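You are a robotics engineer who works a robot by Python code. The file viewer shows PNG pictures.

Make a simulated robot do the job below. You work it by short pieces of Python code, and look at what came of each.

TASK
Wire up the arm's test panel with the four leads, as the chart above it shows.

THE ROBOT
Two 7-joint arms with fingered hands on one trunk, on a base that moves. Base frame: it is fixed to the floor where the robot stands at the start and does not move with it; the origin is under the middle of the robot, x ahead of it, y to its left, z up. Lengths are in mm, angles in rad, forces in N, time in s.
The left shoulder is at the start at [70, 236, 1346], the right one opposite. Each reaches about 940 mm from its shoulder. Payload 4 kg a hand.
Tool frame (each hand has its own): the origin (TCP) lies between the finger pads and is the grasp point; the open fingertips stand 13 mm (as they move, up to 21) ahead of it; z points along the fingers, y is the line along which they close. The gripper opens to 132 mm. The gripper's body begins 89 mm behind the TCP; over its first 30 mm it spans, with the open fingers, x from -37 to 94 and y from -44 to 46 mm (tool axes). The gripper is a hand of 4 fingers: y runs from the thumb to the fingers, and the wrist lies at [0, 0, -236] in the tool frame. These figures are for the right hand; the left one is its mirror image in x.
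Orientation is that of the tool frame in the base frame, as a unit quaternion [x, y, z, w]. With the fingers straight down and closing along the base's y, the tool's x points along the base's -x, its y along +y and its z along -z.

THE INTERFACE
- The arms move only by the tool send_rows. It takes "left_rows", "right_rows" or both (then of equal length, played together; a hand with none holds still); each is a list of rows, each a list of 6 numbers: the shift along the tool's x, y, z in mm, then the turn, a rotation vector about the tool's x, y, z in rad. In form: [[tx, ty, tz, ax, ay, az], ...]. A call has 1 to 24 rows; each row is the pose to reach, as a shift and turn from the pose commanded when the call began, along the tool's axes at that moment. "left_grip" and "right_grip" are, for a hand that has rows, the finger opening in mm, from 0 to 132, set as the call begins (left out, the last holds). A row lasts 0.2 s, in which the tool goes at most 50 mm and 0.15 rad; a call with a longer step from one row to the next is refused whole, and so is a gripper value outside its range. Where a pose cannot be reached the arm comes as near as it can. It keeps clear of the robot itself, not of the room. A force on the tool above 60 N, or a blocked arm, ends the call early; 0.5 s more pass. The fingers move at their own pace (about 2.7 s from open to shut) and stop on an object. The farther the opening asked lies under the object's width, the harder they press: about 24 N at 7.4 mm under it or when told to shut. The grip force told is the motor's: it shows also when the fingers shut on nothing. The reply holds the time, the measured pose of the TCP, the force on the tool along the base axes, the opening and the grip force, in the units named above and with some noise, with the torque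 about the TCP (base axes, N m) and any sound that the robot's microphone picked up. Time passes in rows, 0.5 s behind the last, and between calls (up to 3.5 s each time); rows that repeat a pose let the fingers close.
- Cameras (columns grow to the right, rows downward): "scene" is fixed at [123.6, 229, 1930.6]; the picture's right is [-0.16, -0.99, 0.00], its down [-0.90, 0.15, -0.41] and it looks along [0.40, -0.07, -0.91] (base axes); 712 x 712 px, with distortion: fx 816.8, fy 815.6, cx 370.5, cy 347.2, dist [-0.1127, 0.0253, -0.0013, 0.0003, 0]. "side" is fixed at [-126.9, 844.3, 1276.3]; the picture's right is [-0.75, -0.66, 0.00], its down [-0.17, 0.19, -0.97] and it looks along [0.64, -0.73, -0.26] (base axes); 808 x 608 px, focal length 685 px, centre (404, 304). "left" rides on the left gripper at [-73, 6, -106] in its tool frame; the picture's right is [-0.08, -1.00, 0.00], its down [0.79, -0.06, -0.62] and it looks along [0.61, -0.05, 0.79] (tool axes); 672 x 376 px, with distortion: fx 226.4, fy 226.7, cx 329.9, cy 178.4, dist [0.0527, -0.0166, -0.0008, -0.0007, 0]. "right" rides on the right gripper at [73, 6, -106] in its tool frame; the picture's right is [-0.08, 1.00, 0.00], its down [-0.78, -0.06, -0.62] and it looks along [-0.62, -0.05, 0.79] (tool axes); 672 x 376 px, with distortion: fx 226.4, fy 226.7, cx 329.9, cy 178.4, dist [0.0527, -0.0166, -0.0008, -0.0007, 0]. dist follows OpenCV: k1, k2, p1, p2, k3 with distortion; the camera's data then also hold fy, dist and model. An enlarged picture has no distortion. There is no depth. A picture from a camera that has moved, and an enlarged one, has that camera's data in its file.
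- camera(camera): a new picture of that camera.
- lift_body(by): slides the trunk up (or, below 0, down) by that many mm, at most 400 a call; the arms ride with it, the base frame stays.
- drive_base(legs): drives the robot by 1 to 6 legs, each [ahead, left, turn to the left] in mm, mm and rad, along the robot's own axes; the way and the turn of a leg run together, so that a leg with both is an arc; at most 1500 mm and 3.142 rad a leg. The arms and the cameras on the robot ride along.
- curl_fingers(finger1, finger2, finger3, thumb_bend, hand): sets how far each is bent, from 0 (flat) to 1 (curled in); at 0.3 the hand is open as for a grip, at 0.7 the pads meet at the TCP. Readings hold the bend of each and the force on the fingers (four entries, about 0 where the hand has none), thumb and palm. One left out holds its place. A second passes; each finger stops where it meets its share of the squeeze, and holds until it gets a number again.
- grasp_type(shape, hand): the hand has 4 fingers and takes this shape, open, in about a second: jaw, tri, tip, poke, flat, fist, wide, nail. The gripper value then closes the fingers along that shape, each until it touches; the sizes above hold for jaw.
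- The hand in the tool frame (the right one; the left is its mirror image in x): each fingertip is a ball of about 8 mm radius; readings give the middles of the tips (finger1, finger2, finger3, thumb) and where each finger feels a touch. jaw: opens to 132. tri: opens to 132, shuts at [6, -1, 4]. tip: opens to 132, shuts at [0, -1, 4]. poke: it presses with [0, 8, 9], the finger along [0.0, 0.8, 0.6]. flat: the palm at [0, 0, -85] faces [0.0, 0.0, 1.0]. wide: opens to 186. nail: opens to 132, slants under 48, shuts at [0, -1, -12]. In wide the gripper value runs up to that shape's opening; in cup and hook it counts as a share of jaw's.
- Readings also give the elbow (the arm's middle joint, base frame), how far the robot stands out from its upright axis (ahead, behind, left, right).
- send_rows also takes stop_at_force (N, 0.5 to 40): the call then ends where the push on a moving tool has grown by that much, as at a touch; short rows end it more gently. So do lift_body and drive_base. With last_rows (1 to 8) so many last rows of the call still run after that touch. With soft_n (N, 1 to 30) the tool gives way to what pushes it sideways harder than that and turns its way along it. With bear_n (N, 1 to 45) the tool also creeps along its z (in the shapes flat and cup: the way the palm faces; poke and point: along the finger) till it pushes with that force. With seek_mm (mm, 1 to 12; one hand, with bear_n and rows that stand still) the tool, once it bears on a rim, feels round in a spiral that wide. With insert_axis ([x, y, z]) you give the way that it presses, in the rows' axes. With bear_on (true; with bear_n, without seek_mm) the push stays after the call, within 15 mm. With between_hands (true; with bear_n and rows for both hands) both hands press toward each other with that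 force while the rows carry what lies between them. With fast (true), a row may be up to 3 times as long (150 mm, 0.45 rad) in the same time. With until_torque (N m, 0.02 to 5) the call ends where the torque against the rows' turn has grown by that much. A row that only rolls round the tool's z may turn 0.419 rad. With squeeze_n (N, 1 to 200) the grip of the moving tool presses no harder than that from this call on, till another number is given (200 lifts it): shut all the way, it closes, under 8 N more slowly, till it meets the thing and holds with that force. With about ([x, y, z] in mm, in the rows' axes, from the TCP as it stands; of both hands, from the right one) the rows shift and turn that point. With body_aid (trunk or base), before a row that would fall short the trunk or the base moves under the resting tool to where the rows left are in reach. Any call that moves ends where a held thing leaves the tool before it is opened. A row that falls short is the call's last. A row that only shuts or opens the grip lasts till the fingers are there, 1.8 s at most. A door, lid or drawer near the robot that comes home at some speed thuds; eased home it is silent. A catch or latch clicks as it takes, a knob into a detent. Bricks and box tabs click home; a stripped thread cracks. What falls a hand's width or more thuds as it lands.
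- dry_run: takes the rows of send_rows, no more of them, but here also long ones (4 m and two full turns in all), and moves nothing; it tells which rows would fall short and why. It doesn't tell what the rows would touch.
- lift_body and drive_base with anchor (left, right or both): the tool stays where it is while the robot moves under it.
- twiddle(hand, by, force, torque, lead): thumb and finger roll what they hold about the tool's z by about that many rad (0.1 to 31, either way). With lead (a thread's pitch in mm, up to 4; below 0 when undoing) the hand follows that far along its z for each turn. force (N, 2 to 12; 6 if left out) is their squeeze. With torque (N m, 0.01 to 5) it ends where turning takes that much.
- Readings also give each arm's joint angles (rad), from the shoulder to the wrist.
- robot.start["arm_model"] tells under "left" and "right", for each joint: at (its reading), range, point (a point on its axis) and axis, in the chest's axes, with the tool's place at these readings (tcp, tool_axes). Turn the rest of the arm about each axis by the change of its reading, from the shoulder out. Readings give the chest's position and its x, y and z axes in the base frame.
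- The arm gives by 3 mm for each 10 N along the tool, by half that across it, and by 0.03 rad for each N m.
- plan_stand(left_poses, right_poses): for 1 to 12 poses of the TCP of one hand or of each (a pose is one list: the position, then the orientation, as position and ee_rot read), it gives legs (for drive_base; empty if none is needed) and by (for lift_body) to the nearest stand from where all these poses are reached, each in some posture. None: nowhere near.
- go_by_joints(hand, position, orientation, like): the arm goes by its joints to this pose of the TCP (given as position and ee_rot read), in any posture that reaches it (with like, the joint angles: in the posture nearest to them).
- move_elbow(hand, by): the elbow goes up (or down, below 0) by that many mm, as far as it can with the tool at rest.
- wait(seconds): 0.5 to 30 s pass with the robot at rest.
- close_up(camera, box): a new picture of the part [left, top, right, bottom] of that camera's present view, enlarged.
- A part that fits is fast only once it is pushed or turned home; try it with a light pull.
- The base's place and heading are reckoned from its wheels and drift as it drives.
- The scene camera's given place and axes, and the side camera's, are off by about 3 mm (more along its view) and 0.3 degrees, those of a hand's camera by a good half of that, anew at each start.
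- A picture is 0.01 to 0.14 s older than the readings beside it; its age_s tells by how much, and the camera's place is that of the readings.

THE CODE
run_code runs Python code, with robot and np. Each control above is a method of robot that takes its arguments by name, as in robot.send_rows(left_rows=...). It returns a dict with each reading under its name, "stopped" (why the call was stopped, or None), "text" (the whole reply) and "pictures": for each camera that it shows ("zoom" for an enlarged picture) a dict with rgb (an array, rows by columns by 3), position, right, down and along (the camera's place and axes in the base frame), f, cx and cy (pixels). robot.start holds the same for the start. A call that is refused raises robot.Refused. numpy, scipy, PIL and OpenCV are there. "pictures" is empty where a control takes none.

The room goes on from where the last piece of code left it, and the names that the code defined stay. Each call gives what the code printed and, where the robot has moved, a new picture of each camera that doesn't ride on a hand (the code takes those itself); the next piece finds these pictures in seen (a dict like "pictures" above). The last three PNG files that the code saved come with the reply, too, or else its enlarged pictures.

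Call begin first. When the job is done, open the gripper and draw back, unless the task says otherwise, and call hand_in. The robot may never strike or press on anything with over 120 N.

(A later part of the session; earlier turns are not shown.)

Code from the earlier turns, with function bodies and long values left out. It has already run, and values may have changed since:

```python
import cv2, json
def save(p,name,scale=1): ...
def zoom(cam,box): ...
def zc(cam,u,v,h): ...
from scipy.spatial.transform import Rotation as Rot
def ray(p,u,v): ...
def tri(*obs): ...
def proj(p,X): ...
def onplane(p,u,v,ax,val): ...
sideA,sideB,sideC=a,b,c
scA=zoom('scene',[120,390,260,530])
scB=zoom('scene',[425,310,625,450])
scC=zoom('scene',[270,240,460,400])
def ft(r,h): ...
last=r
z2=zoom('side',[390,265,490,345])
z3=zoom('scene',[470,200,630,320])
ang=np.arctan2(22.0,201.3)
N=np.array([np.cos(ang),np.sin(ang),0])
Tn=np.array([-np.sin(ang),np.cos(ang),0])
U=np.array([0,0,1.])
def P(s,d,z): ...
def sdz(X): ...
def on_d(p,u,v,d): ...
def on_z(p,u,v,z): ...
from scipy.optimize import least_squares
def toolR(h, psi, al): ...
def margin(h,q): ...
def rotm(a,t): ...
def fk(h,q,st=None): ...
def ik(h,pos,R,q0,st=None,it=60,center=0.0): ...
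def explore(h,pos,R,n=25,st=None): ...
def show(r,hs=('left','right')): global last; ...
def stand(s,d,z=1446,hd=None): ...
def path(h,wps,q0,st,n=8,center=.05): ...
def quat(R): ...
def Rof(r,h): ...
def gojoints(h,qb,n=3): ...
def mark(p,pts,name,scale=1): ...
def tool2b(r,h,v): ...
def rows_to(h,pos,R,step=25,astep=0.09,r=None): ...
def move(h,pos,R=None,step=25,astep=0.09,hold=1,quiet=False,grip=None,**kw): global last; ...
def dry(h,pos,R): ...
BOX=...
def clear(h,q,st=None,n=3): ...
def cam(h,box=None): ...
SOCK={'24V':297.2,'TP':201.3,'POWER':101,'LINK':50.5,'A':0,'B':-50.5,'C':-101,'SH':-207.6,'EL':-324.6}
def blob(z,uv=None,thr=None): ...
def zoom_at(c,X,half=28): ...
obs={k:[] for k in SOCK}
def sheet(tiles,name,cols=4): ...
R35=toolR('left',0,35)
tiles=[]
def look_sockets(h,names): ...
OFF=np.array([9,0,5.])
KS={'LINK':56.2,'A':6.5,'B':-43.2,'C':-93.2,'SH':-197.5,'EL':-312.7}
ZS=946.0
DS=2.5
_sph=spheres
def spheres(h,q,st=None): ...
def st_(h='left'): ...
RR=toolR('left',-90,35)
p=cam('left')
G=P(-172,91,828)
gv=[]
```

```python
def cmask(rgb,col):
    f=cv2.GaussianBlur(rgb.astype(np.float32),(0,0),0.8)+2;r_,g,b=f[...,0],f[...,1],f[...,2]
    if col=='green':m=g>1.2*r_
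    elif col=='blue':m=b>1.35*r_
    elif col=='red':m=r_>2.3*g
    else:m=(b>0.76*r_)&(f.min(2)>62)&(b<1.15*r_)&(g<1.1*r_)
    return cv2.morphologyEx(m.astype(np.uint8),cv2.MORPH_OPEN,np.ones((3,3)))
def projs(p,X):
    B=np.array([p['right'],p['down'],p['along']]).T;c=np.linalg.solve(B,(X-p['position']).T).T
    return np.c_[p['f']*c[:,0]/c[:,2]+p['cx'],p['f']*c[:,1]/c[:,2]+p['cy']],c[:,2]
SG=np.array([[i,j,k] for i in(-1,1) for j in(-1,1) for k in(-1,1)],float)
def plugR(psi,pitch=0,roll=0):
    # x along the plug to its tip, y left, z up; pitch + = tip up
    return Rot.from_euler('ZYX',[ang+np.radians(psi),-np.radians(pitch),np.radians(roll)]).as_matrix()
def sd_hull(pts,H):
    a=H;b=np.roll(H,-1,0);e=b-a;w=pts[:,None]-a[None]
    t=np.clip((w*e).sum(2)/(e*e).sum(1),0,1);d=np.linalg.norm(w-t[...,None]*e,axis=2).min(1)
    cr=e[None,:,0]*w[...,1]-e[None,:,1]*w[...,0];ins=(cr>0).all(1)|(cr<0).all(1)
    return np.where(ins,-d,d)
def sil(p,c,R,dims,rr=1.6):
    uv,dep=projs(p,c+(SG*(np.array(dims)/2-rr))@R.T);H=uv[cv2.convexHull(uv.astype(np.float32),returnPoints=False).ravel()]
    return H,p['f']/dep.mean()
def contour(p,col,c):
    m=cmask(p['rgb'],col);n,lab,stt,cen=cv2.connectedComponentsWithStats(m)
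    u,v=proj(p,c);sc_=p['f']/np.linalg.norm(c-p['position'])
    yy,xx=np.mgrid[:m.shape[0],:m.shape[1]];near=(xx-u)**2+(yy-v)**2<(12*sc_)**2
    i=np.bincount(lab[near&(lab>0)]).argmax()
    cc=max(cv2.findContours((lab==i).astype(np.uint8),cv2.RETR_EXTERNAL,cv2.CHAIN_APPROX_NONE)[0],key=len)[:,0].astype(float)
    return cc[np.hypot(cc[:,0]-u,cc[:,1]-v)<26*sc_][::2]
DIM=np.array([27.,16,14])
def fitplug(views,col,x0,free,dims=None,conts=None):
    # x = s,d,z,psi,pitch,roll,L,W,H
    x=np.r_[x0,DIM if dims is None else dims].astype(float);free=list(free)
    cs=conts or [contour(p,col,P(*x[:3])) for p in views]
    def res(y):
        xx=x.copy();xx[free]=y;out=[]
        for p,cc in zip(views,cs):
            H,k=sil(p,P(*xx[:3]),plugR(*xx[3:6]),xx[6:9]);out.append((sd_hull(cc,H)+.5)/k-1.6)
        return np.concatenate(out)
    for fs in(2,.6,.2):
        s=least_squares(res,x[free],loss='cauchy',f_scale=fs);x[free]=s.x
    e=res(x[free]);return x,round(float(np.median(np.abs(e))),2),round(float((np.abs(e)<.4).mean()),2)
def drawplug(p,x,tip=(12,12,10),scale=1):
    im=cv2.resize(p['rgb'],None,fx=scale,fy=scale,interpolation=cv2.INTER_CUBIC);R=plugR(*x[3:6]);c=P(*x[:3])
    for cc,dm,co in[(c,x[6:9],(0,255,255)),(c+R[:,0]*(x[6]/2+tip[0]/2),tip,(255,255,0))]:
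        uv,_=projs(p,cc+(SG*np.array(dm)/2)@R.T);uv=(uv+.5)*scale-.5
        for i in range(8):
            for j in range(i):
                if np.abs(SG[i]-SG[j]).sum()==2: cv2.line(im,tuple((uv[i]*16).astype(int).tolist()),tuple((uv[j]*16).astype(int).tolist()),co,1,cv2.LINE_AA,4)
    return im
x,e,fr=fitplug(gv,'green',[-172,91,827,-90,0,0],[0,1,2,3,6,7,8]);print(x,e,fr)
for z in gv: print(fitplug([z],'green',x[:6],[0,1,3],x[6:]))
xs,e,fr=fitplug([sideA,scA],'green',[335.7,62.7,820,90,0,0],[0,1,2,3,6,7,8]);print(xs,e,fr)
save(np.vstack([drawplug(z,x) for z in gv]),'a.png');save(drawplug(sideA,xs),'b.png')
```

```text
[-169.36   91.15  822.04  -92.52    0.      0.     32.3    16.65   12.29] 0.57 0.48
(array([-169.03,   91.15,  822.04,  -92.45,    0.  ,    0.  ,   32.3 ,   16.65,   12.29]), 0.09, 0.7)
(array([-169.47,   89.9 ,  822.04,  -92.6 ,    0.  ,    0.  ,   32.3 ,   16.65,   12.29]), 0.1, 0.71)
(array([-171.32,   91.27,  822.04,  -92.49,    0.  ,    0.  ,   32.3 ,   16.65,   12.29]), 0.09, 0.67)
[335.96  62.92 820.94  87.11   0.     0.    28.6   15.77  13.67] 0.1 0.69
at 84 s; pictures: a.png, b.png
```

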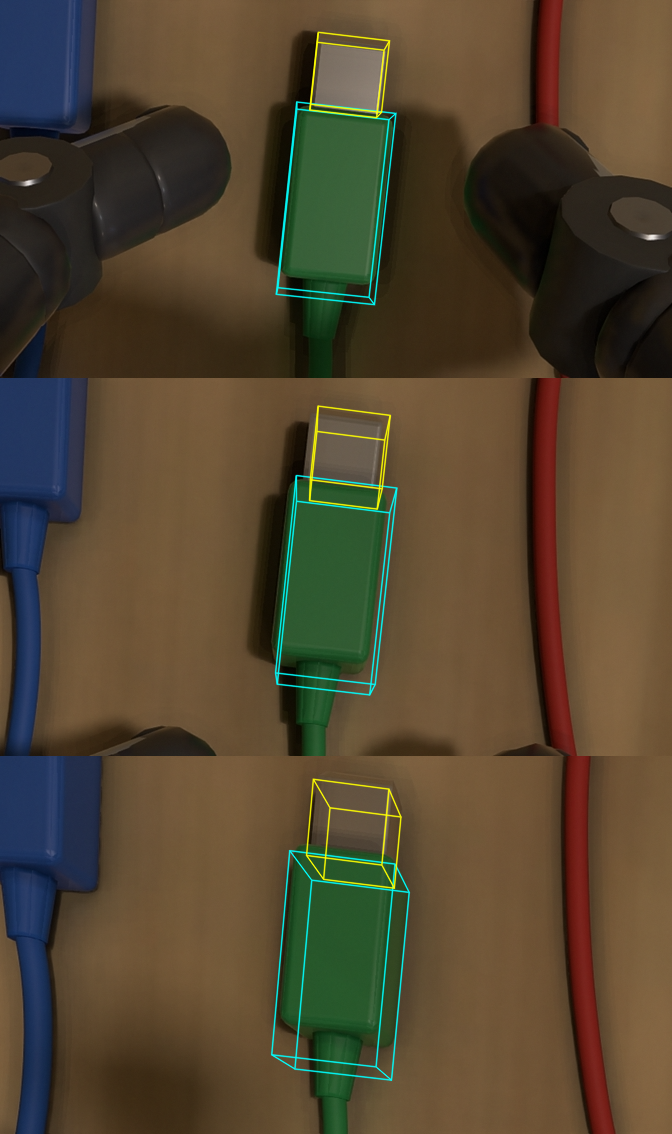

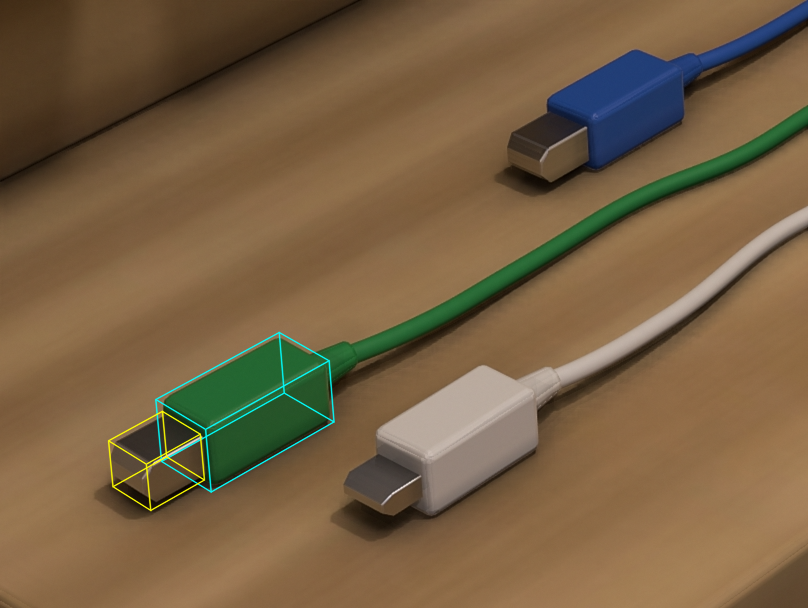

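```python
DIM=np.array([28.3,15.7,13.6])
_fit=fitplug
def fitplug(views,col,x0,free,dims=None,hide=None):
    x=np.r_[x0[:6],DIM if dims is None else dims].astype(float)
    base=[contour(p,col,P(*x[:3])) for p in views]
    for it in range(3):
        cs=[]
        for p,cc in zip(views,base):
            R=plugR(*x[3:6]);c=P(*x[:3]);uv,dep=projs(p,np.array([c-R[:,0]*(x[6]/2-0),c-R[:,0]*(x[6]/2+25)]));k=p['f']/dep[0]
            e=uv[1]-uv[0];t=np.clip((cc-uv[0])@e/(e@e),0,1);dd=np.linalg.norm(cc-uv[0]-t[:,None]*e,axis=1)/k
            keep=dd>5.2
            if hide is not None:
                for X,r_ in hide:
                    w,dp=projs(p,X[None]);keep&=np.linalg.norm(cc-w[0],axis=1)>r_*p['f']/dp[0]
            cs.append(cc[keep])
        x,e,fr=_fit(views,col,x[:6],free,x[6:],cs)
    return x,e,fr
for z in gv: print(fitplug([z],'green',[-171,91,827,-92,0,0],[0,1,2,3]))
x,e,fr=fitplug(gv,'green',[-171,91,827,-92,0,0],[0,1,2,3]);print(x,e,fr)
print(fitplug(gv,'green',x,[0,1,2,3,6,7,8]))
print(fitplug([sideA,scA],'green',xs,[0,1,2,3,6,7,8]))
print(fitplug([sideA,scA],'blue',[214,37,820,90,0,0],[0,1,2,3,6,7,8]))
print(fitplug([sideB,scB],'green',[-179,88,818,-90,0,0],[0,1,2,3,6,7,8]))
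save(np.vstack([drawplug(z,x) for z in gv]),'a.png')
```

```text
(array([-170.13,   90.82,  830.95,  -92.45,    0.  ,    0.  ,   28.3 ,   15.7 ,   13.6 ]), 0.05, 0.93)
(array([-168.71,   89.84,  829.19,  -92.58,    0.  ,    0.  ,   28.3 ,   15.7 ,   13.6 ]), 0.05, 0.92)
(array([-171.65,   92.37,  825.9 ,  -92.48,    0.  ,    0.  ,   28.3 ,   15.7 ,   13.6 ]), 0.07, 0.94)
[-171.57   90.66  820.91  -92.39    0.      0.     28.3    15.7    13.6 ] 0.56 0.42
(array([-170.84,   91.21,  821.98,  -92.49,    0.  ,    0.  ,   29.35,   16.64,   12.37]), 0.17, 0.6)
(array([336.02,  62.92, 820.95,  87.1 ,   0.  ,   0.  ,  28.48,  15.78,  13.65]), 0.09, 0.81)
(array([213.57,  37.06, 819.73,  90.02,   0.  ,   0.  ,  29.66,  15.61,  13.57]), 0.09, 0.79)
(array([-183.29,   86.39,  816.08,  -92.91,    0.  ,    0.  ,   32.12,   15.71,   13.6 ]), 0.1, 0.8)
at 84 s; pictures: a.png
```

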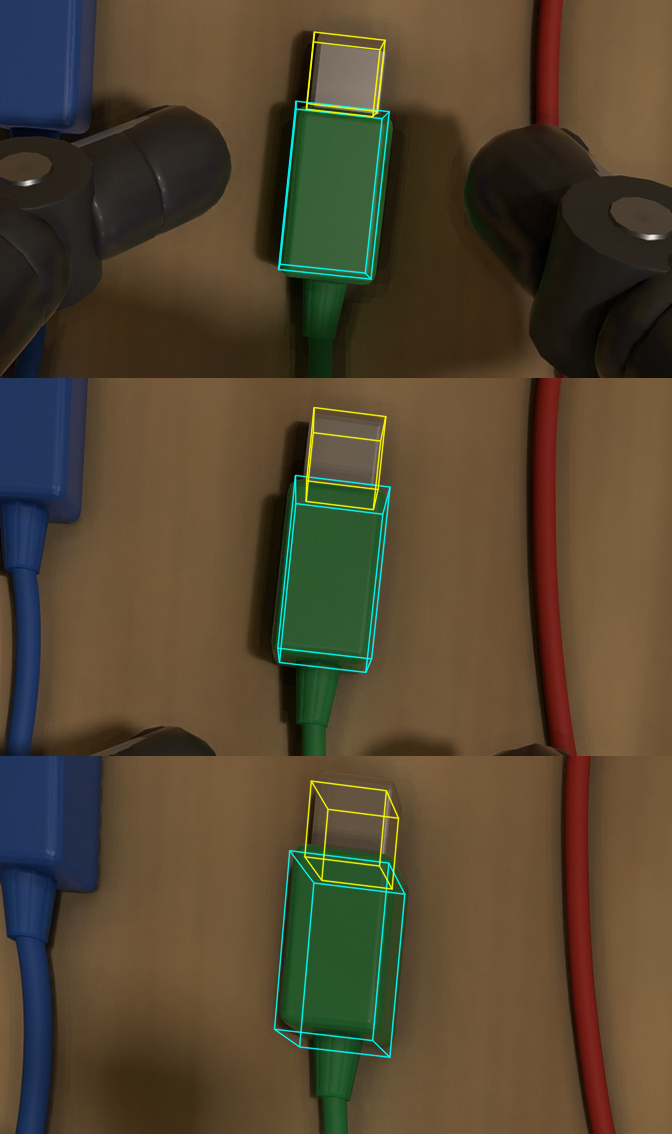

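```python
PIN=np.array([0,-1,4.2])
def tcp_for(pinch,R): return pinch-R@PIN
def pinch_now(h,r=None): return tool2b(r or last,h,PIN)
def avgpose(h,n=4):
    global last
    ps=[];qs=[];fs=[]
    for i in range(n):
        r=robot.wait(seconds=.5);ps.append(r[h+'_position']);qs.append(r[h+'_ee_rot']);fs.append(r[h+'_wrist_force'])
    r=dict(r);r[h+'_position']=list(np.mean(ps,0));r[h+'_ee_rot']=list(Rot.from_quat(qs).mean().as_quat());r[h+'_wrist_force']=list(np.mean(fs,0).round(2));last=r
    return np.std(ps,0)
def rel(h,dv,n=1,hold=1,quiet=False,grip=None,**kw):
    # dv in panel axes (s,d,z)
    global last
    v=Rof(last,h).T@(dv[0]*Tn-dv[1]*N+dv[2]*U)
    rows=[list(map(float,np.r_[v*k/n,0,0,0])) for k in range(1,n+1)];rows+=[rows[-1]]*hold
    a={h+'_rows':rows}
    if grip is not None:a[h+'_grip']=grip
    r=robot.send_rows(**a,**kw);last=r
    if not quiet: stat(h)
    return r
def stat(h):
    r=last;F=np.array(r[h+'_wrist_force'])
    print('pinch',sdz(pinch_now(h)).round(1),'F(s,d,z)',np.array([F@Tn,-F@N,F[2]]).round(1),'w',r[h+'_gripper_width'],'g',r[h+'_gripper_force'],'ff',r[h+'_finger forces'],'STOP' if r['stopped'] else '',r['stopped'] or '')
    for l in r['text'].split('\n'):
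        if not any(l.startswith(k) for k in('t:','left_','right_','trunk travel','robot x','stands out','chest ')): print('   >>',l)
        elif l.startswith(h) and ('touch' in l or 'feel' in l): print('   >>',l)
Rg=toolR('left',-92.5+3,35);ax=plugR(-92.5)[:,0]
pg=P(-170.5,91,0)-ax*4.8
move('left',tcp_for(pg+850*U,Rg),Rg,hold=2,grip=30);print(avgpose('left'))
move('left',tcp_for(pg+838*U,Rg),Rg,hold=2,step=6);stat('left')
z=zoom_at('left',G,45);print(fitplug([z],'green',[-171,91,827,-92,0,0],[0,1,2,3]));save(z,'a.png',1.5)
r=rel('left',(0,0,-14),n=14,hold=0,stop_at_force=2.5);print(r['left_fingertips'])
save(zoom('side',[410,350,530,440]),'b.png')
```

```text
left sdz [-163.3   90.7  853.8] q [0.581, 0.312, -0.904, 1.161, -0.976, -0.33, 1.876] elbow [ 198.  301. 1173.] F [-0.1, 0.4, -0.4] w 29.0 0.1
   err [-0.   0.9  0.4] [-0.2  0.1 -0.1]
[0.04 0.05 0.04]
left sdz [-164.    90.7  840.7] q [0.578, 0.3, -0.916, 1.122, -0.944, -0.325, 1.84] elbow [ 194.  307. 1171.] F [0.3, 0.2, 0.1] w 29.0 0.1
   err [-0.7  0.8 -0.7] [ 0.3 -0.2 -0.2]
pinch [-166.4   91.6  837.2] F(s,d,z) [ 0.2 -0.3  0.1] w 29.0 g 0.1 ff [0.1, 0.0, 0.0, 0.0, 0.1, 0.0]  
   >> left joints allow a turn about the tool's z of: [5.934, -1.92]
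(array([-170.75,   91.98,  828.51,  -92.43,    0.  ,    0.  ,   28.3 ,   15.7 ,   13.6 ]), 0.06, 0.94)
pinch [-165.6   90.3  830.9] F(s,d,z) [-0.4 -0.2 -0.3] w 28.9 g 0.0 ff [0.0, 0.0, 0.0, 0.0, 0.3, 0.0] STOP stopped in row 8 (left hand): the force on the tool changed by as much as was asked; the commanded pose now lies on the row's line, as far along as the tool got
   >> left_touch: [-, -, -, [6.9, -28.0, 15.1]]
   >> left joints allow a turn about the tool's z of: [5.934, -1.92]
   >> stopped in row 8 (left hand): the force on the tool changed by as much as was asked; the commanded pose now lies on the row's line, as far along as the tool got
[[-23.0, 101.1, -11.4], [0.2, 22.3, 5.3], [23.5, 101.0, -9.6], [-0.3, -24.9, 4.3]]
at 91 s; pictures: scene, side, a.png, b.png
```

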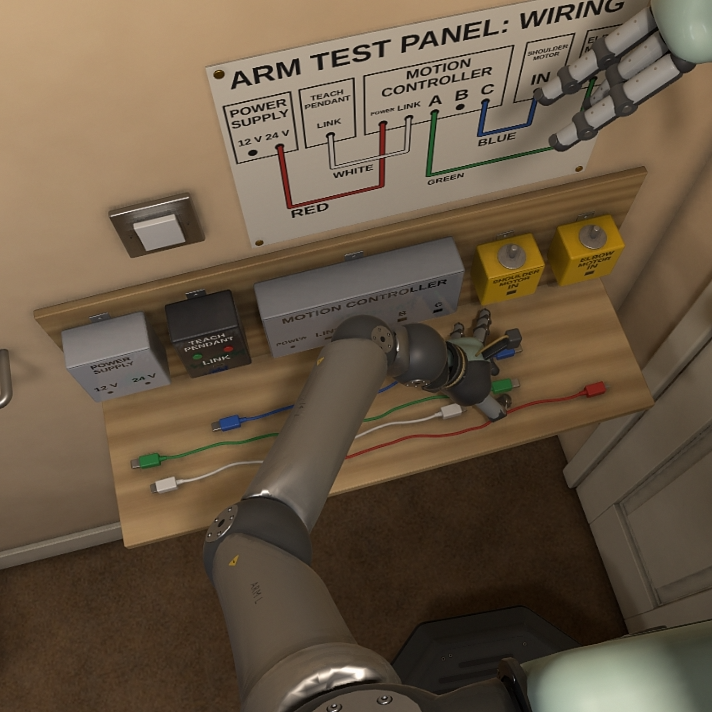

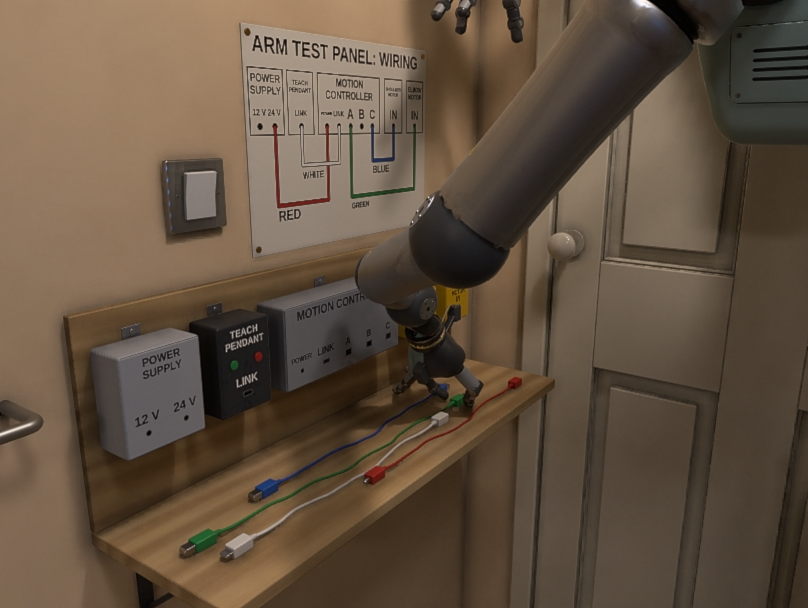

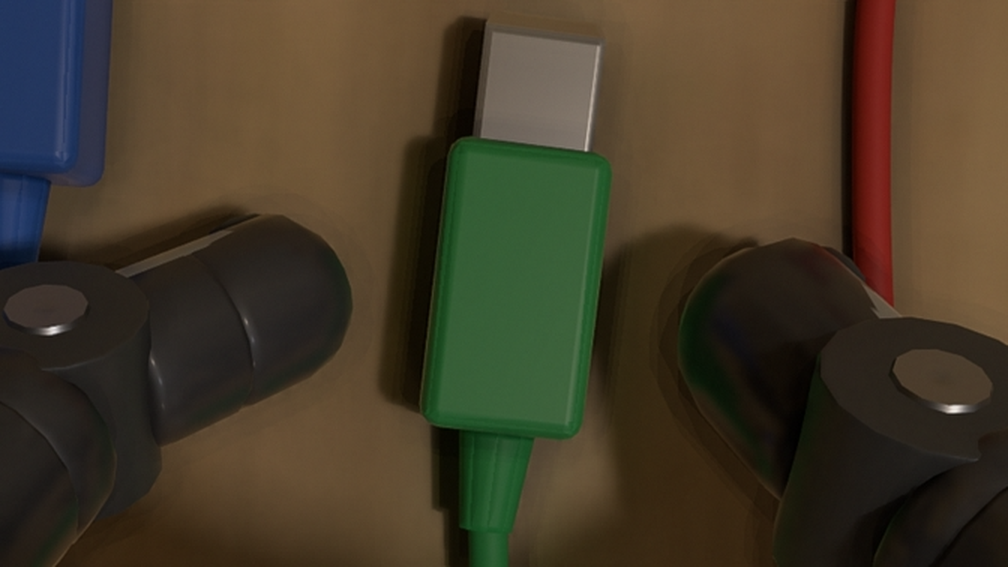

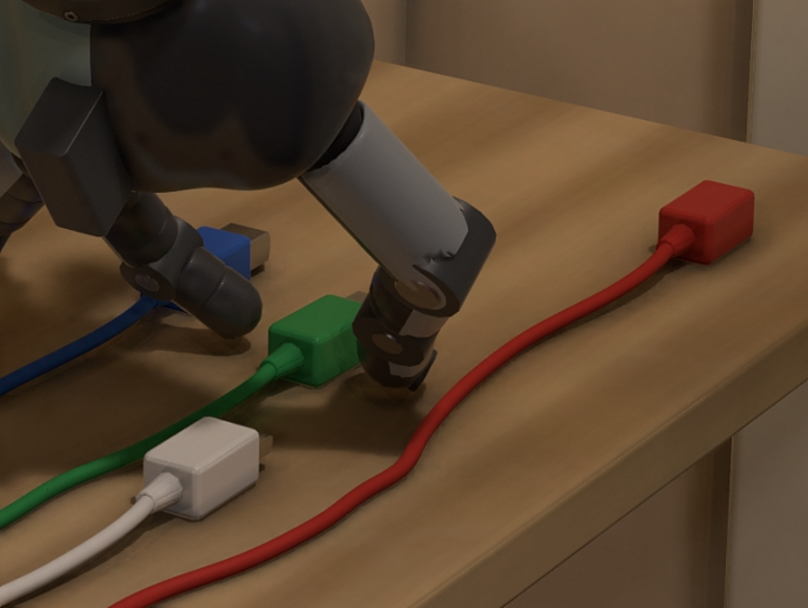

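```python
def stat(h):
    r=last;F=np.array(r[h+'_wrist_force'])
    print('pinch',sdz(pinch_now(h)).round(1),'F(s,d,z)',np.array([F@Tn,-F@N,F[2]]).round(1),'w',r[h+'_gripper_width'],'g',r[h+'_gripper_force'],'ff',r[h+'_finger forces'],'STOP' if r['stopped'] else '',(r['stopped'] or '')[:90])
    for l in r['text'].split('\n'):
        if 'joints allow' in l or l.startswith('stopped in'):continue
        if not any(l.startswith(k) for k in('t:','left_','right_','trunk travel','robot x','stands out','chest ')): print('   >>',l)
        elif l.startswith(h) and ('touch' in l or 'feel' in l): print('   >>',l)
r=rel('left',(0,0,0),hold=2,grip=21);print(r['left_fingertips'])
r=rel('left',(0,0,-3),n=6,hold=0,stop_at_force=2.5);print(r['left_fingertips'])
r=rel('left',(0,0,0),hold=4,grip=0,squeeze_n=15);print(r['left_fingertips'])
r=rel('left',(0,0,0),hold=4);print(r['left_fingertips'])
z=zoom_at('left',G,45);save(z,'a.png',1.5)
save(zoom('side',[430,375,500,425]),'b.png')
```

```text
pinch [-166.6   89.5  832.3] F(s,d,z) [-1.1  0.   0. ] w 21.8 g 0.0 ff [0.0, 0.0, 0.0, 0.1, 0.0, 0.0]  
[[-23.1, 102.5, -11.8], [-0.8, 18.2, 5.3], [23.0, 102.9, -12.0], [0.2, -20.7, 2.7]]
pinch [-166.3   89.3  832.1] F(s,d,z) [-0.1 -0.3  0.1] w 21.2 g 0.0 ff [0.0, 0.0, 0.0, 0.0, 0.2, 0.1] STOP stopped in row 3 (left hand): the force on the tool changed by as much as was asked; the c
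[[-23.1, 102.5, -11.8], [-0.2, 19.0, 5.5], [23.0, 102.9, -12.0], [-0.4, -21.1, 4.0]]
pinch [-166.4   89.2  832.7] F(s,d,z) [0.7 0.5 2.7] w 13.0 g 15.1 ff [0.0, 12.8, 2.5, 0.0, 12.8, 0.0]  
   >> left_touch: [-, [1.0, 8.6, 3.7], [27.2, 90.5, 3.6], [0.1, -8.0, 2.5]]
[[-22.7, 81.1, 2.5], [-0.2, 13.2, 4.5], [23.9, 90.4, -2.2], [0.1, -15.1, 2.8]]
pinch [-166.4   89.4  832.7] F(s,d,z) [ 0.3 -1.3  3.3] w 12.9 g 14.9 ff [0.0, 13.0, 2.5, 0.0, 13.0, 0.0]  
   >> left_touch: [-, [-0.2, 8.2, 3.7], [26.7, 89.7, 3.2], [0.1, -7.7, 2.6]]
[[-22.8, 77.5, 3.2], [-0.2, 13.2, 4.5], [23.9, 90.4, -2.2], [0.1, -15.1, 2.8]]
at 96 s; pictures: scene, side, a.png, b.png
```

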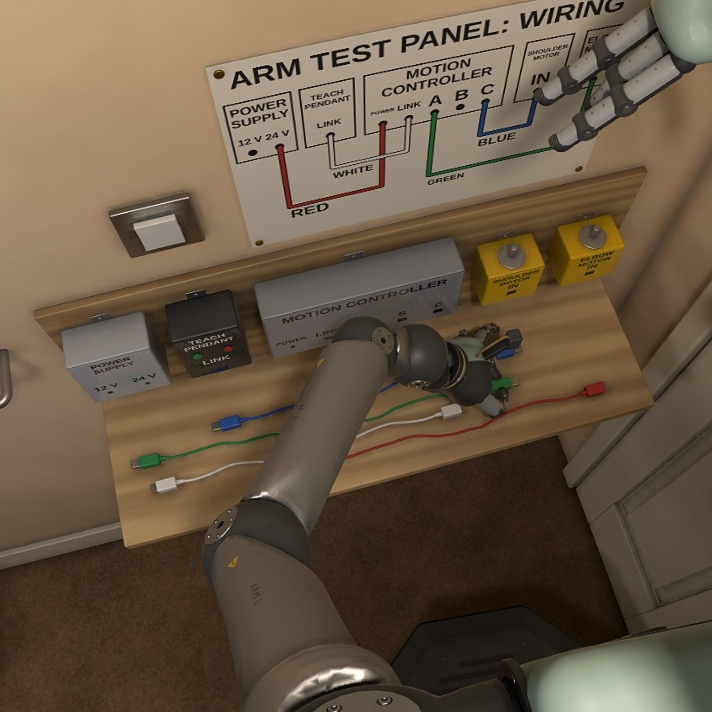

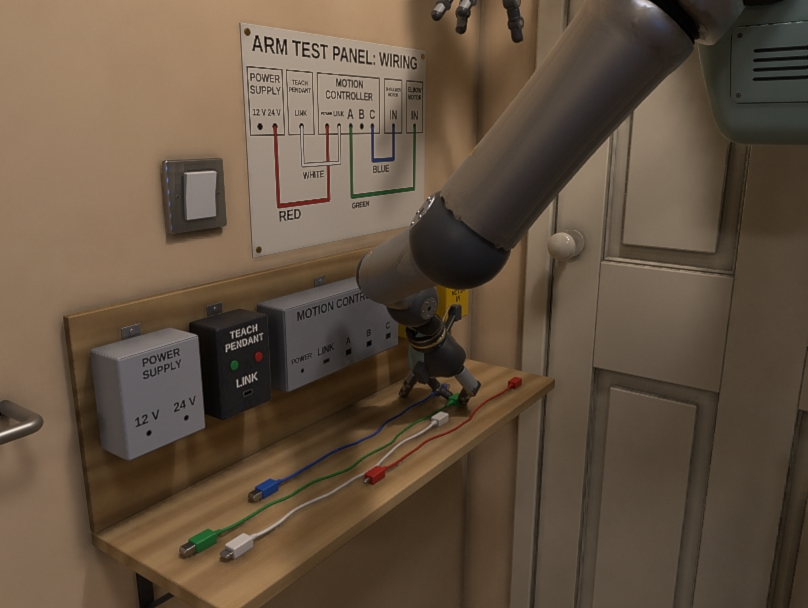

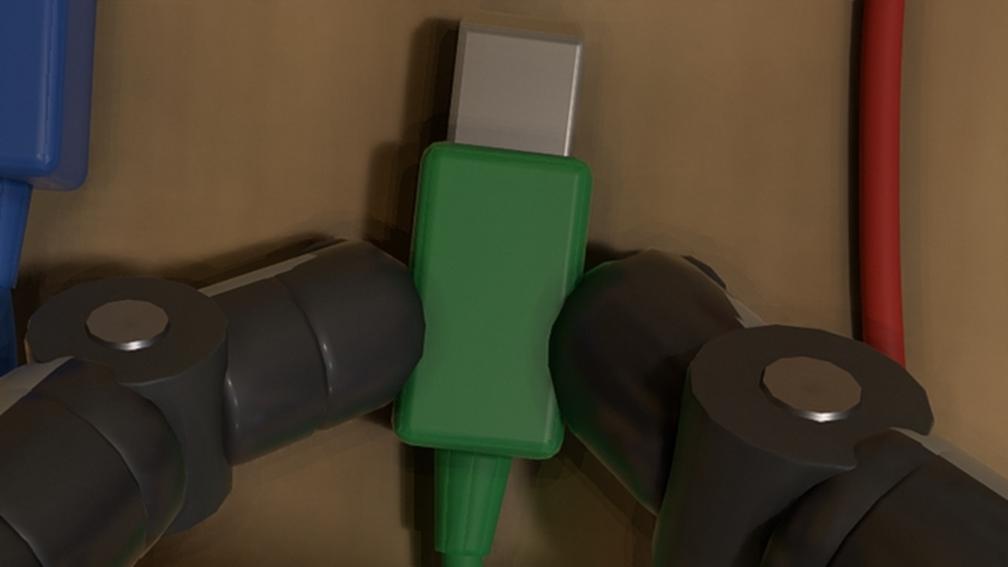

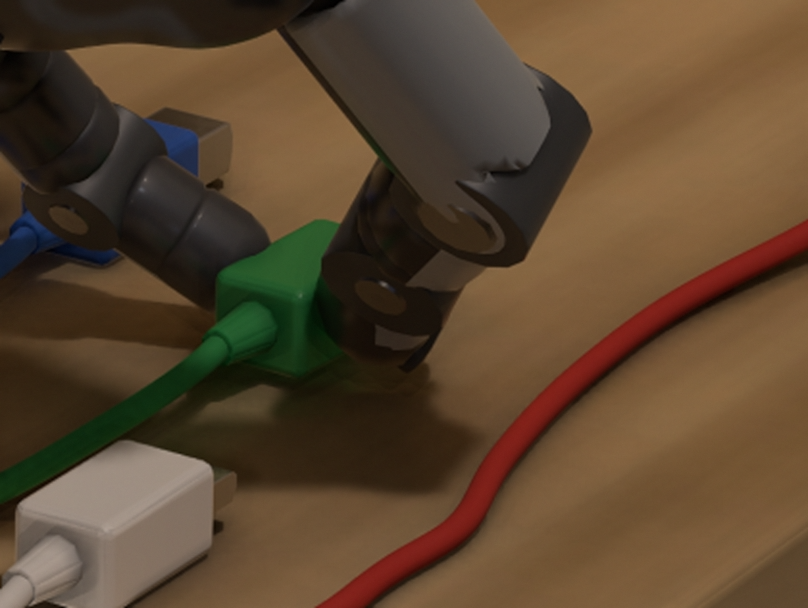

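```python
r=robot.curl_fingers(finger1=0,finger3=0,hand='left');last=r;stat('left');ft(r,'left')
r=robot.wait(seconds=2);last=r;stat('left');ft(r,'left')
```

```text
pinch [-165.1   90.7  831.9] F(s,d,z) [ 0.5 -0.7 -0.3] w 101.5 g 13.0 ff [0.0, 13.0, 0.0, 0.0, 13.0, 0.0]  
   >> left_touch: [-, [0.1, 8.5, 3.6], -, [0.1, -8.2, 2.5]]
fingers [[-22.7, 98.8, -8.8], [-0.2, 13.2, 4.5], [22.9, 99.4, -9.3], [0.1, -15.1, 2.8]] [0.05, 0.67, 0.05, 0.66] 101.5 [0.0, 13.0, 0.0, 0.0, 13.0, 0.0]
pinch [-165.1   90.5  832. ] F(s,d,z) [-0.1  0.4 -0.1] w 104.9 g 12.5 ff [0.0, 12.9, 0.0, 0.1, 13.0, 0.0]  
   >> left_touch: [-, [-0.4, 7.8, 4.3], -, [-0.3, -8.2, 3.1]]
fingers [[-23.0, 102.2, -12.0], [-0.2, 13.2, 4.5], [22.7, 96.8, -7.4], [0.1, -15.1, 2.8]] [0.02, 0.67, 0.06, 0.66] 104.9 [0.0, 12.9, 0.0, 0.1, 13.0, 0.0]
at 99 s; pictures: scene, side
```

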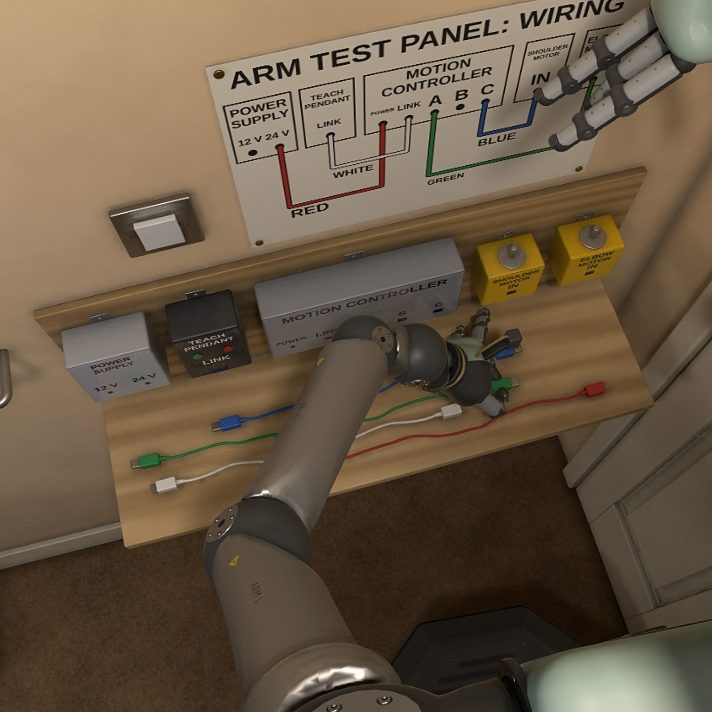

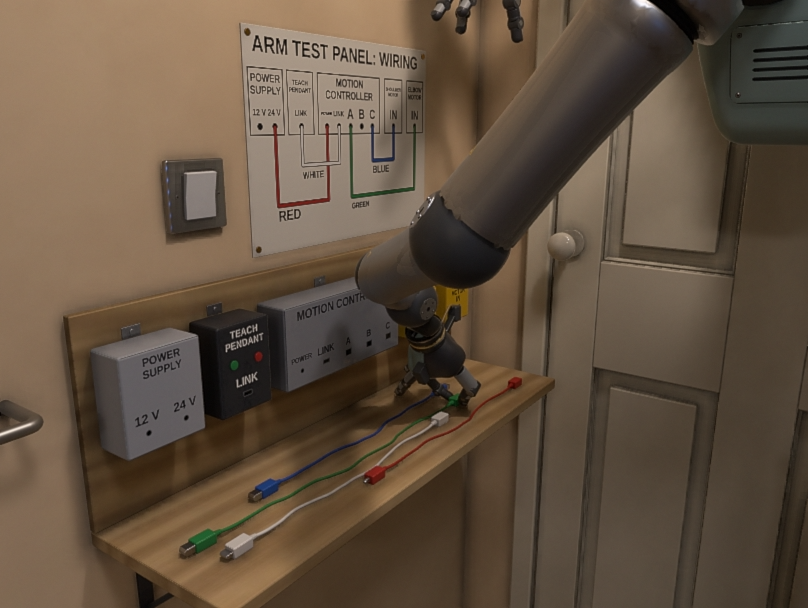

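```python
def tips(h,r=None):
    r=r or last;f=r[h+'_fingertips'];return [(tool2b(r,h,f[1]),10.),(tool2b(r,h,f[3]),12.)]
def inhand(h,x,r=None):
    r=r or last;R=Rof(r,h);return R.T@(P(*x[:3])-np.array(r[h+'_position'])),R.T@plugR(*x[3:6])
def plug_from(h,ih,r=None):
    r=r or last;R=Rof(r,h);c=np.array(r[h+'_position'])+R@ih[0];e=Rot.from_matrix(R@ih[1]).as_euler('ZYX')
    return np.r_[sdz(c),np.degrees(e[0]-ang),-np.degrees(e[1]),np.degrees(e[2])]
avgpose('left',1)
z=zoom_at('left',G,45);x,e,fr=fitplug([z],'green',[-171,91,828.5,-92,0,0],[0,1,2,3],hide=tips('left'));print(x,e,fr)
x[2]=828.3;IH=inhand('left',x);print(IH[0])
rel('left',(0,0,25),n=5,hold=2)
x=plug_from('left',IH);print('pred',x)
z=zoom_at('left',P(*x[:3]),45);x2,e,fr=fitplug([z],'green',x,[0,1,2,3],hide=tips('left'));print(x2,e,fr)
save(drawplug(z,x2,scale=1.5),'a.png')
save(zoom('side',[420,355,510,420]),'b.png')
```

```text
[-170.6    88.88  829.    -92.24    0.      0.     28.3    15.7    13.6 ] 0.07 0.88
[-2.38  0.55 10.39]
pinch [-165.4   89.8  856.6] F(s,d,z) [-0.4  0.4 -0.3] w 105.0 g 13.0 ff [0.0, 13.0, 0.0, 0.0, 13.0, 0.0]  
   >> left_touch: [-, [0.0, 8.0, 3.9], -, [0.2, -7.5, 3.3]]
pred [-170.87   88.2   852.9   -92.24   -0.      0.  ]
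[-169.39   91.21  853.62  -92.1    -0.      0.     28.3    15.7    13.6 ] 0.06 0.93
at 101 s; pictures: scene, side, a.png, b.png
```

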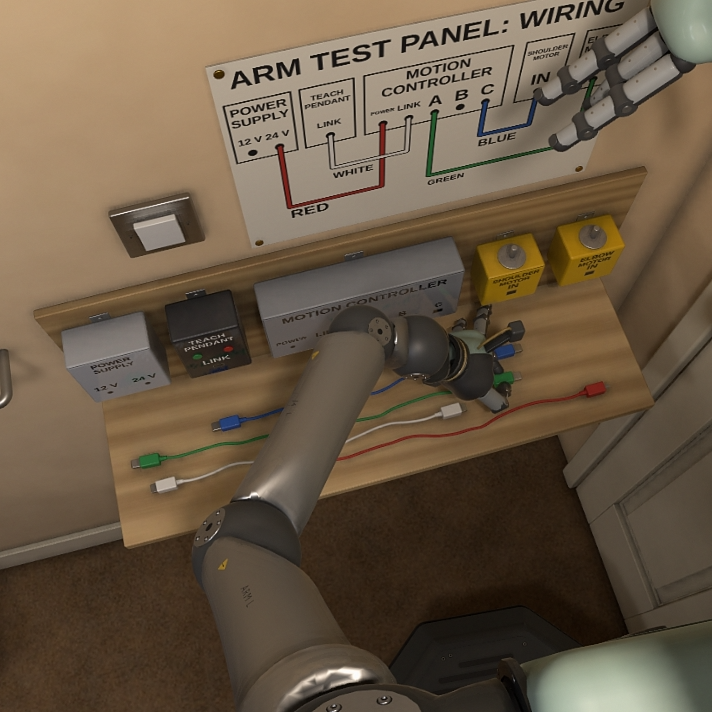

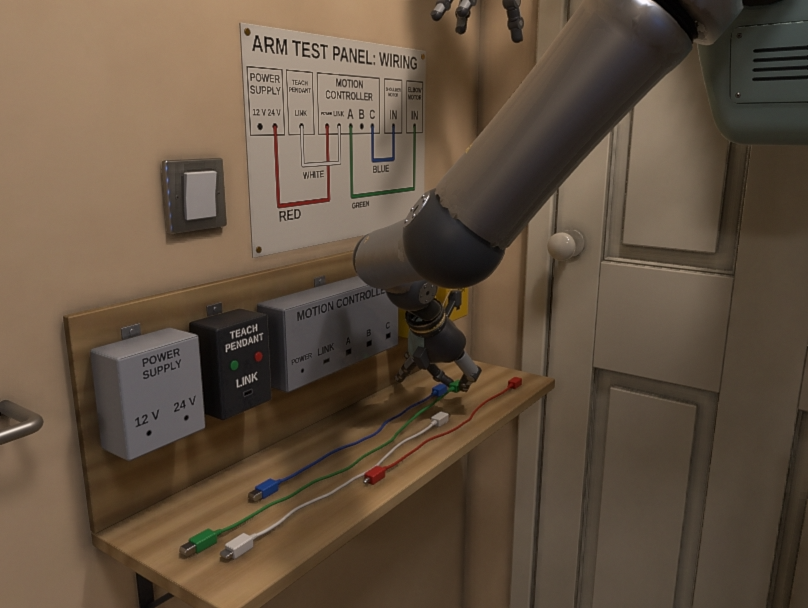

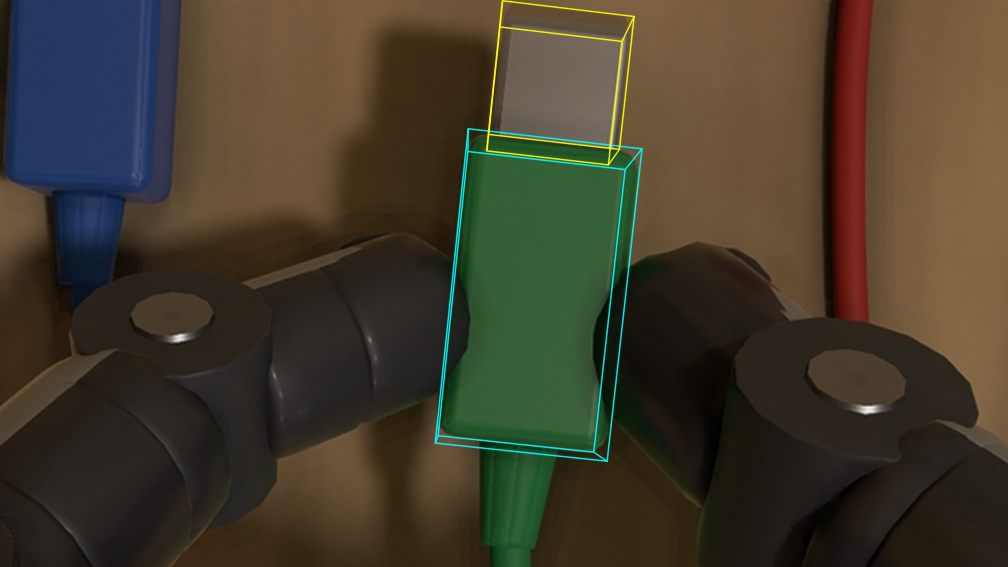

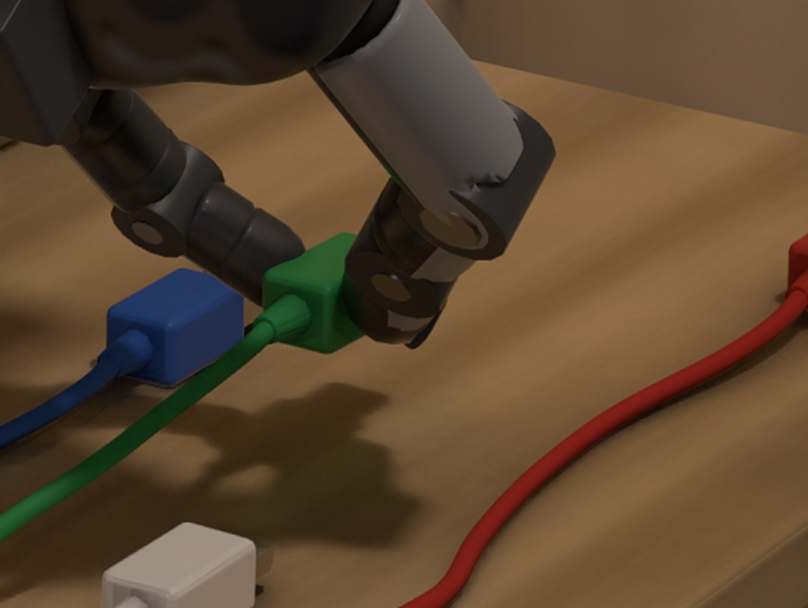

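```python
MOUNT={}
def zoomT(h,Xtool,half=45):
    # enlarged hand-camera picture round a point given in the tool frame; updates last from the same reply
    global last
    r=robot.camera(camera=h);p=r['pictures'][h]
    if h+'_position' in r: last={**last,**{k:v for k,v in r.items() if k!='pictures'}}
    u,v=proj(p,tool2b(last,h,Xtool));hw=half*672/376
    u=np.clip(u,hw,672-hw);v=np.clip(v,half,376-half)
    r=robot.close_up(camera=h,box=[u-hw,v-half,u+hw,v+half])
    return r,p
r,p=zoomT('left',IH[0]);print([k for k in r if k!='pictures'][:8]);z=r['pictures']['zoom']
print(z['position'],p['position'],Rof(last,'left').T@(z['position']-last['left_position']),Rof(last,'left').T@np.array([z['right'],z['down'],z['along']]).T)
def tool_for(ih,c,Rp):
    R=Rp@ih[1].T;return c-R@ih[0],R
def moveplug(h,ih,s,d,z,psi,pitch=0,roll=0,**kw):
    pos,R=tool_for(ih,P(s,d,z),plugR(psi,pitch,roll));r=move(h,pos,R,**{'quiet':True,**kw})
    print('plug',plug_from(h,ih).round(1),'q',r[h+'_joint angles'],clear(h,r[h+'_joint angles'],n=2),'ff',r[h+'_finger forces']);return r
moveplug('left',IH,-185,122,868,-85,step=12,astep=.05)
moveplug('left',IH,-215,110,905,-50,step=12,astep=.05)
moveplug('left',IH,-270,80,935,-10,step=12,astep=.05)
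moveplug('left',IH,-312,55,946,0,step=12,astep=.05,hold=3)
save(cam('left'),'a.png',1.5);save(zoom('side',[420,260,540,350]),'b.png')
```

```text
['stopped', 'text', '4.21 times; it has an f, cx and cy of its own']
[521.  -12.8 989.7] [521.  -12.8 989.7] [ -73.41    4.51 -106.77] [[-0.08  0.79  0.61]
 [-1.   -0.06 -0.05]
 [ 0.   -0.62  0.79]]
plug [-183.8  122.5  869.5  -84.9   -0.     0. ] q [0.454, 0.358, -0.867, 1.436, -0.918, -0.515, 2.051] [(21, 'spare', 'SH'), (86, 'palm', 'MC')] ff [0.0, 13.0, 0.1, 0.0, 13.0, 0.0]
plug [-216.3  110.7  903.9  -49.8    0.3   -0.3] q [0.3, 0.278, -0.904, 1.667, -0.445, -0.97, 2.3] [(26, 'spare', 'SH'), (95, 'cam', 'SH')] ff [0.0, 13.0, 0.1, 0.0, 13.0, 0.0]
plug [-269.8   79.3  934.6  -10.2   -0.1    0.2] q [0.545, 0.002, -1.306, 1.417, 0.311, -1.388, 2.545] [(54, 'spare', 'SH'), (80, 'cam', 'EL')] ff [0.0, 13.1, 0.0, 0.0, 12.9, 0.1]
plug [-313.7   55.4  946.1    0.    -0.1   -0.1] q [0.625, -0.215, -1.297, 1.121, 0.38, -1.41, 2.627] [(46, 'neck', 'knob'), (46, 'spare', 'SH')] ff [0.0, 13.1, 0.1, 0.1, 13.0, 0.0]
at 112 s; pictures: scene, side, a.png, b.png
```

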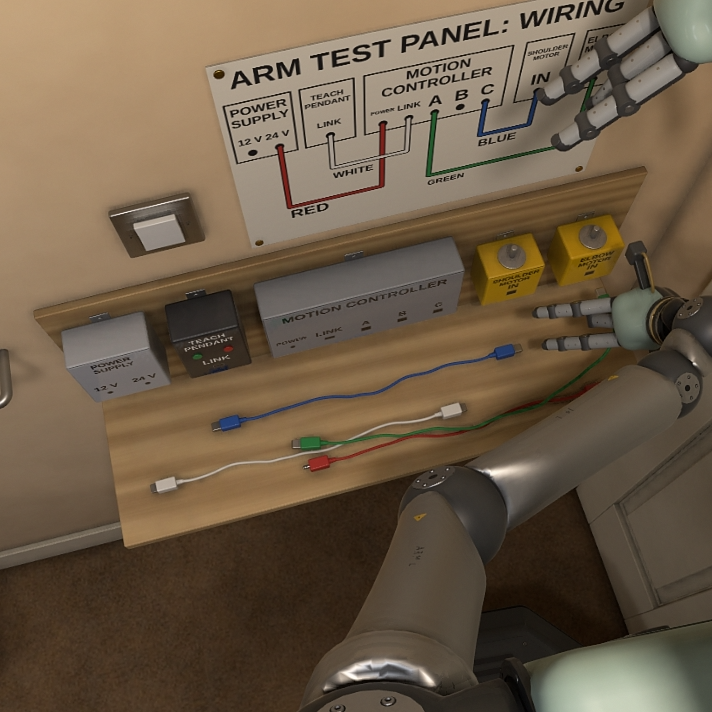

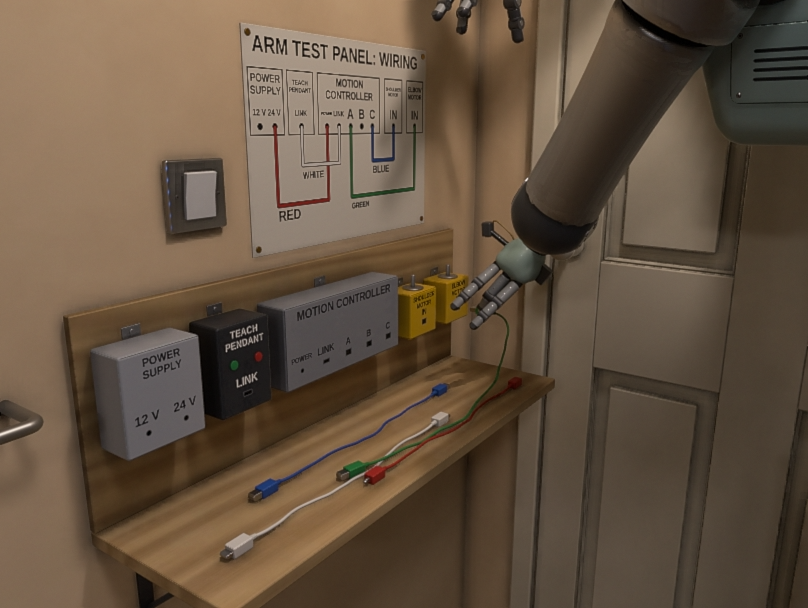

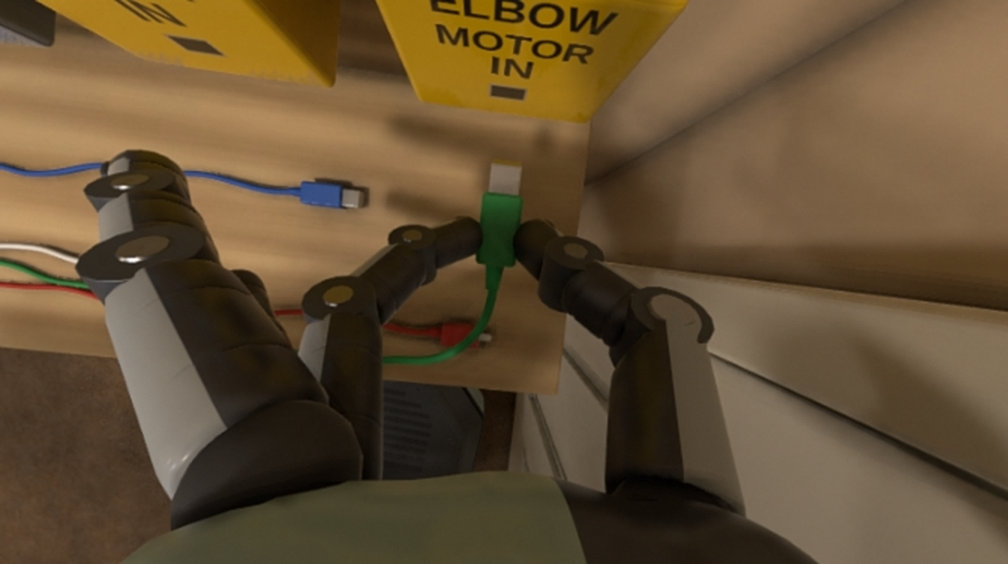

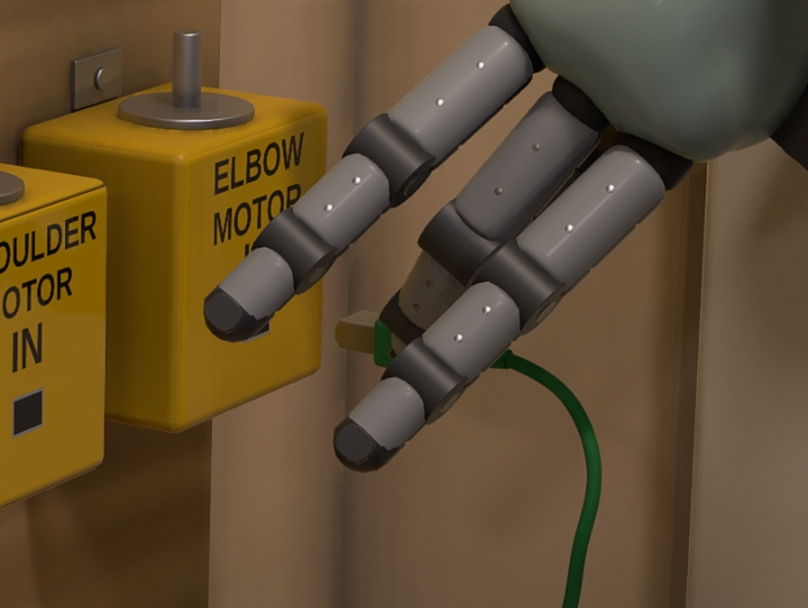

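```python
CAL={'side':np.zeros(6),'scene':np.zeros(6)}
def fixcam(p,c,v=None):
    v=CAL[c] if v is None else v;R=Rot.from_rotvec(v[3:]/1000).as_matrix();q=dict(p)
    q['position']=np.array(p['position'])+v[:3]
    for k in('right','down','along'):q[k]=R@np.array(p[k])
    return q
K=lambda n:P(KS[n],DS,ZS)
cal_obs={'side':[(sideC,(278.5,310),K('LINK')),(sideC,(410.5,255.5),K('A')),(sideC,(533.5,205.5),K('B')),(sideC,(647.5,159.5),K('C')),(z2,(283.5,426),K('SH')),(z2,(542,321.5),K('EL')),(sideB,(334,214),P(-170.5,91,835))],
 'scene':[(scC,(224,422),K('LINK')),(scC,(360,388),K('A')),(scC,(495,354.5),K('B')),(scC,(628.5,321),K('C')),(z3,(181.5,501),K('SH')),(z3,(527,414.5),K('EL')),(scB,(268,371),P(-170.5,91,835))]}
for c in CAL:
    def res(v): return np.concatenate([(proj(fixcam(p,c,v),X)-uv)*np.linalg.norm(X-p['position'])/p['f']/.4 for p,uv,X in cal_obs[c]]+[v[:3]/8,v[3:]/6])
    s=least_squares(res,np.zeros(6));CAL[c]=s.x;print(c,s.x,(s.fun[:-6]*.4).round(1))
def zfix(c,X,half=40):
    p=fixcam(robot.start['pictures'][c],c);u,v=proj(p,X);H,W=p['rgb'].shape[:2];hw=half*W/H
    u=np.clip(u,hw,W-hw);v=np.clip(v,half,H-half)
    return fixcam(zoom(c,[u-hw,v-half,u+hw,v+half]),c)
def snap(h,X,half=45):
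    global last
    last=robot.wait(seconds=.5);return zoom_at(h,X,half)
x=plug_from('left',IH);z=snap('left',P(*x[:3])+10*N,55)
print(Rof(last,'left').T@(z['position']-last['left_position']))
x=plug_from('left',IH);print('pred',x)
x2,e,fr=fitplug([z],'green',x,[0,1,2,3],hide=tips('left'));print(x2,e,fr)
def drawsock(im,p,X,scale=1,wh=(12.6,10.4)):
    uv,_=projs(p,np.array([X+a*wh[0]/2*Tn+b*wh[1]/2*U for a,b in[(-1,-1),(-1,1),(1,1),(1,-1)]]));uv=(uv+.5)*scale-.5
    cv2.polylines(im,[(uv*16).astype(np.int32)],True,(255,0,255),1,cv2.LINE_AA,4);return im
save(drawsock(drawplug(z,x2,scale=1.5),z,K('EL'),1.5),'a.png')
zs=zfix('side',P(*x[:3])+20*N,25);save(drawsock(drawplug(zs,x2),zs,K('EL')),'b.png');save(zs,'c.png')
```

```text
side [-0.96 -2.35  5.38 -2.57  2.82  7.19] [ 0.1 -0.1  0.1  0.  -0.1  0.  -0.  -0.1 -0.3  0.2 -0.  -0.1  0.3  0.1]
scene [10.22  3.74 -1.5  -0.02  8.82  2.24] [ 0.2 -0.2  0.1 -0.1 -0.1 -0.1  0.  -0.1 -0.5 -0.1 -0.1 -0.1  0.4  0.6]
[ -73.42    6.57 -106.89]
pred [-313.55   55.42  946.39    0.05   -0.06   -0.09]
[-314.96   56.51  944.34    0.44   -0.06   -0.09   28.3    15.7    13.6 ] 0.09 1.0
at 112 s; pictures: scene, side, a.png, b.png, c.png
```

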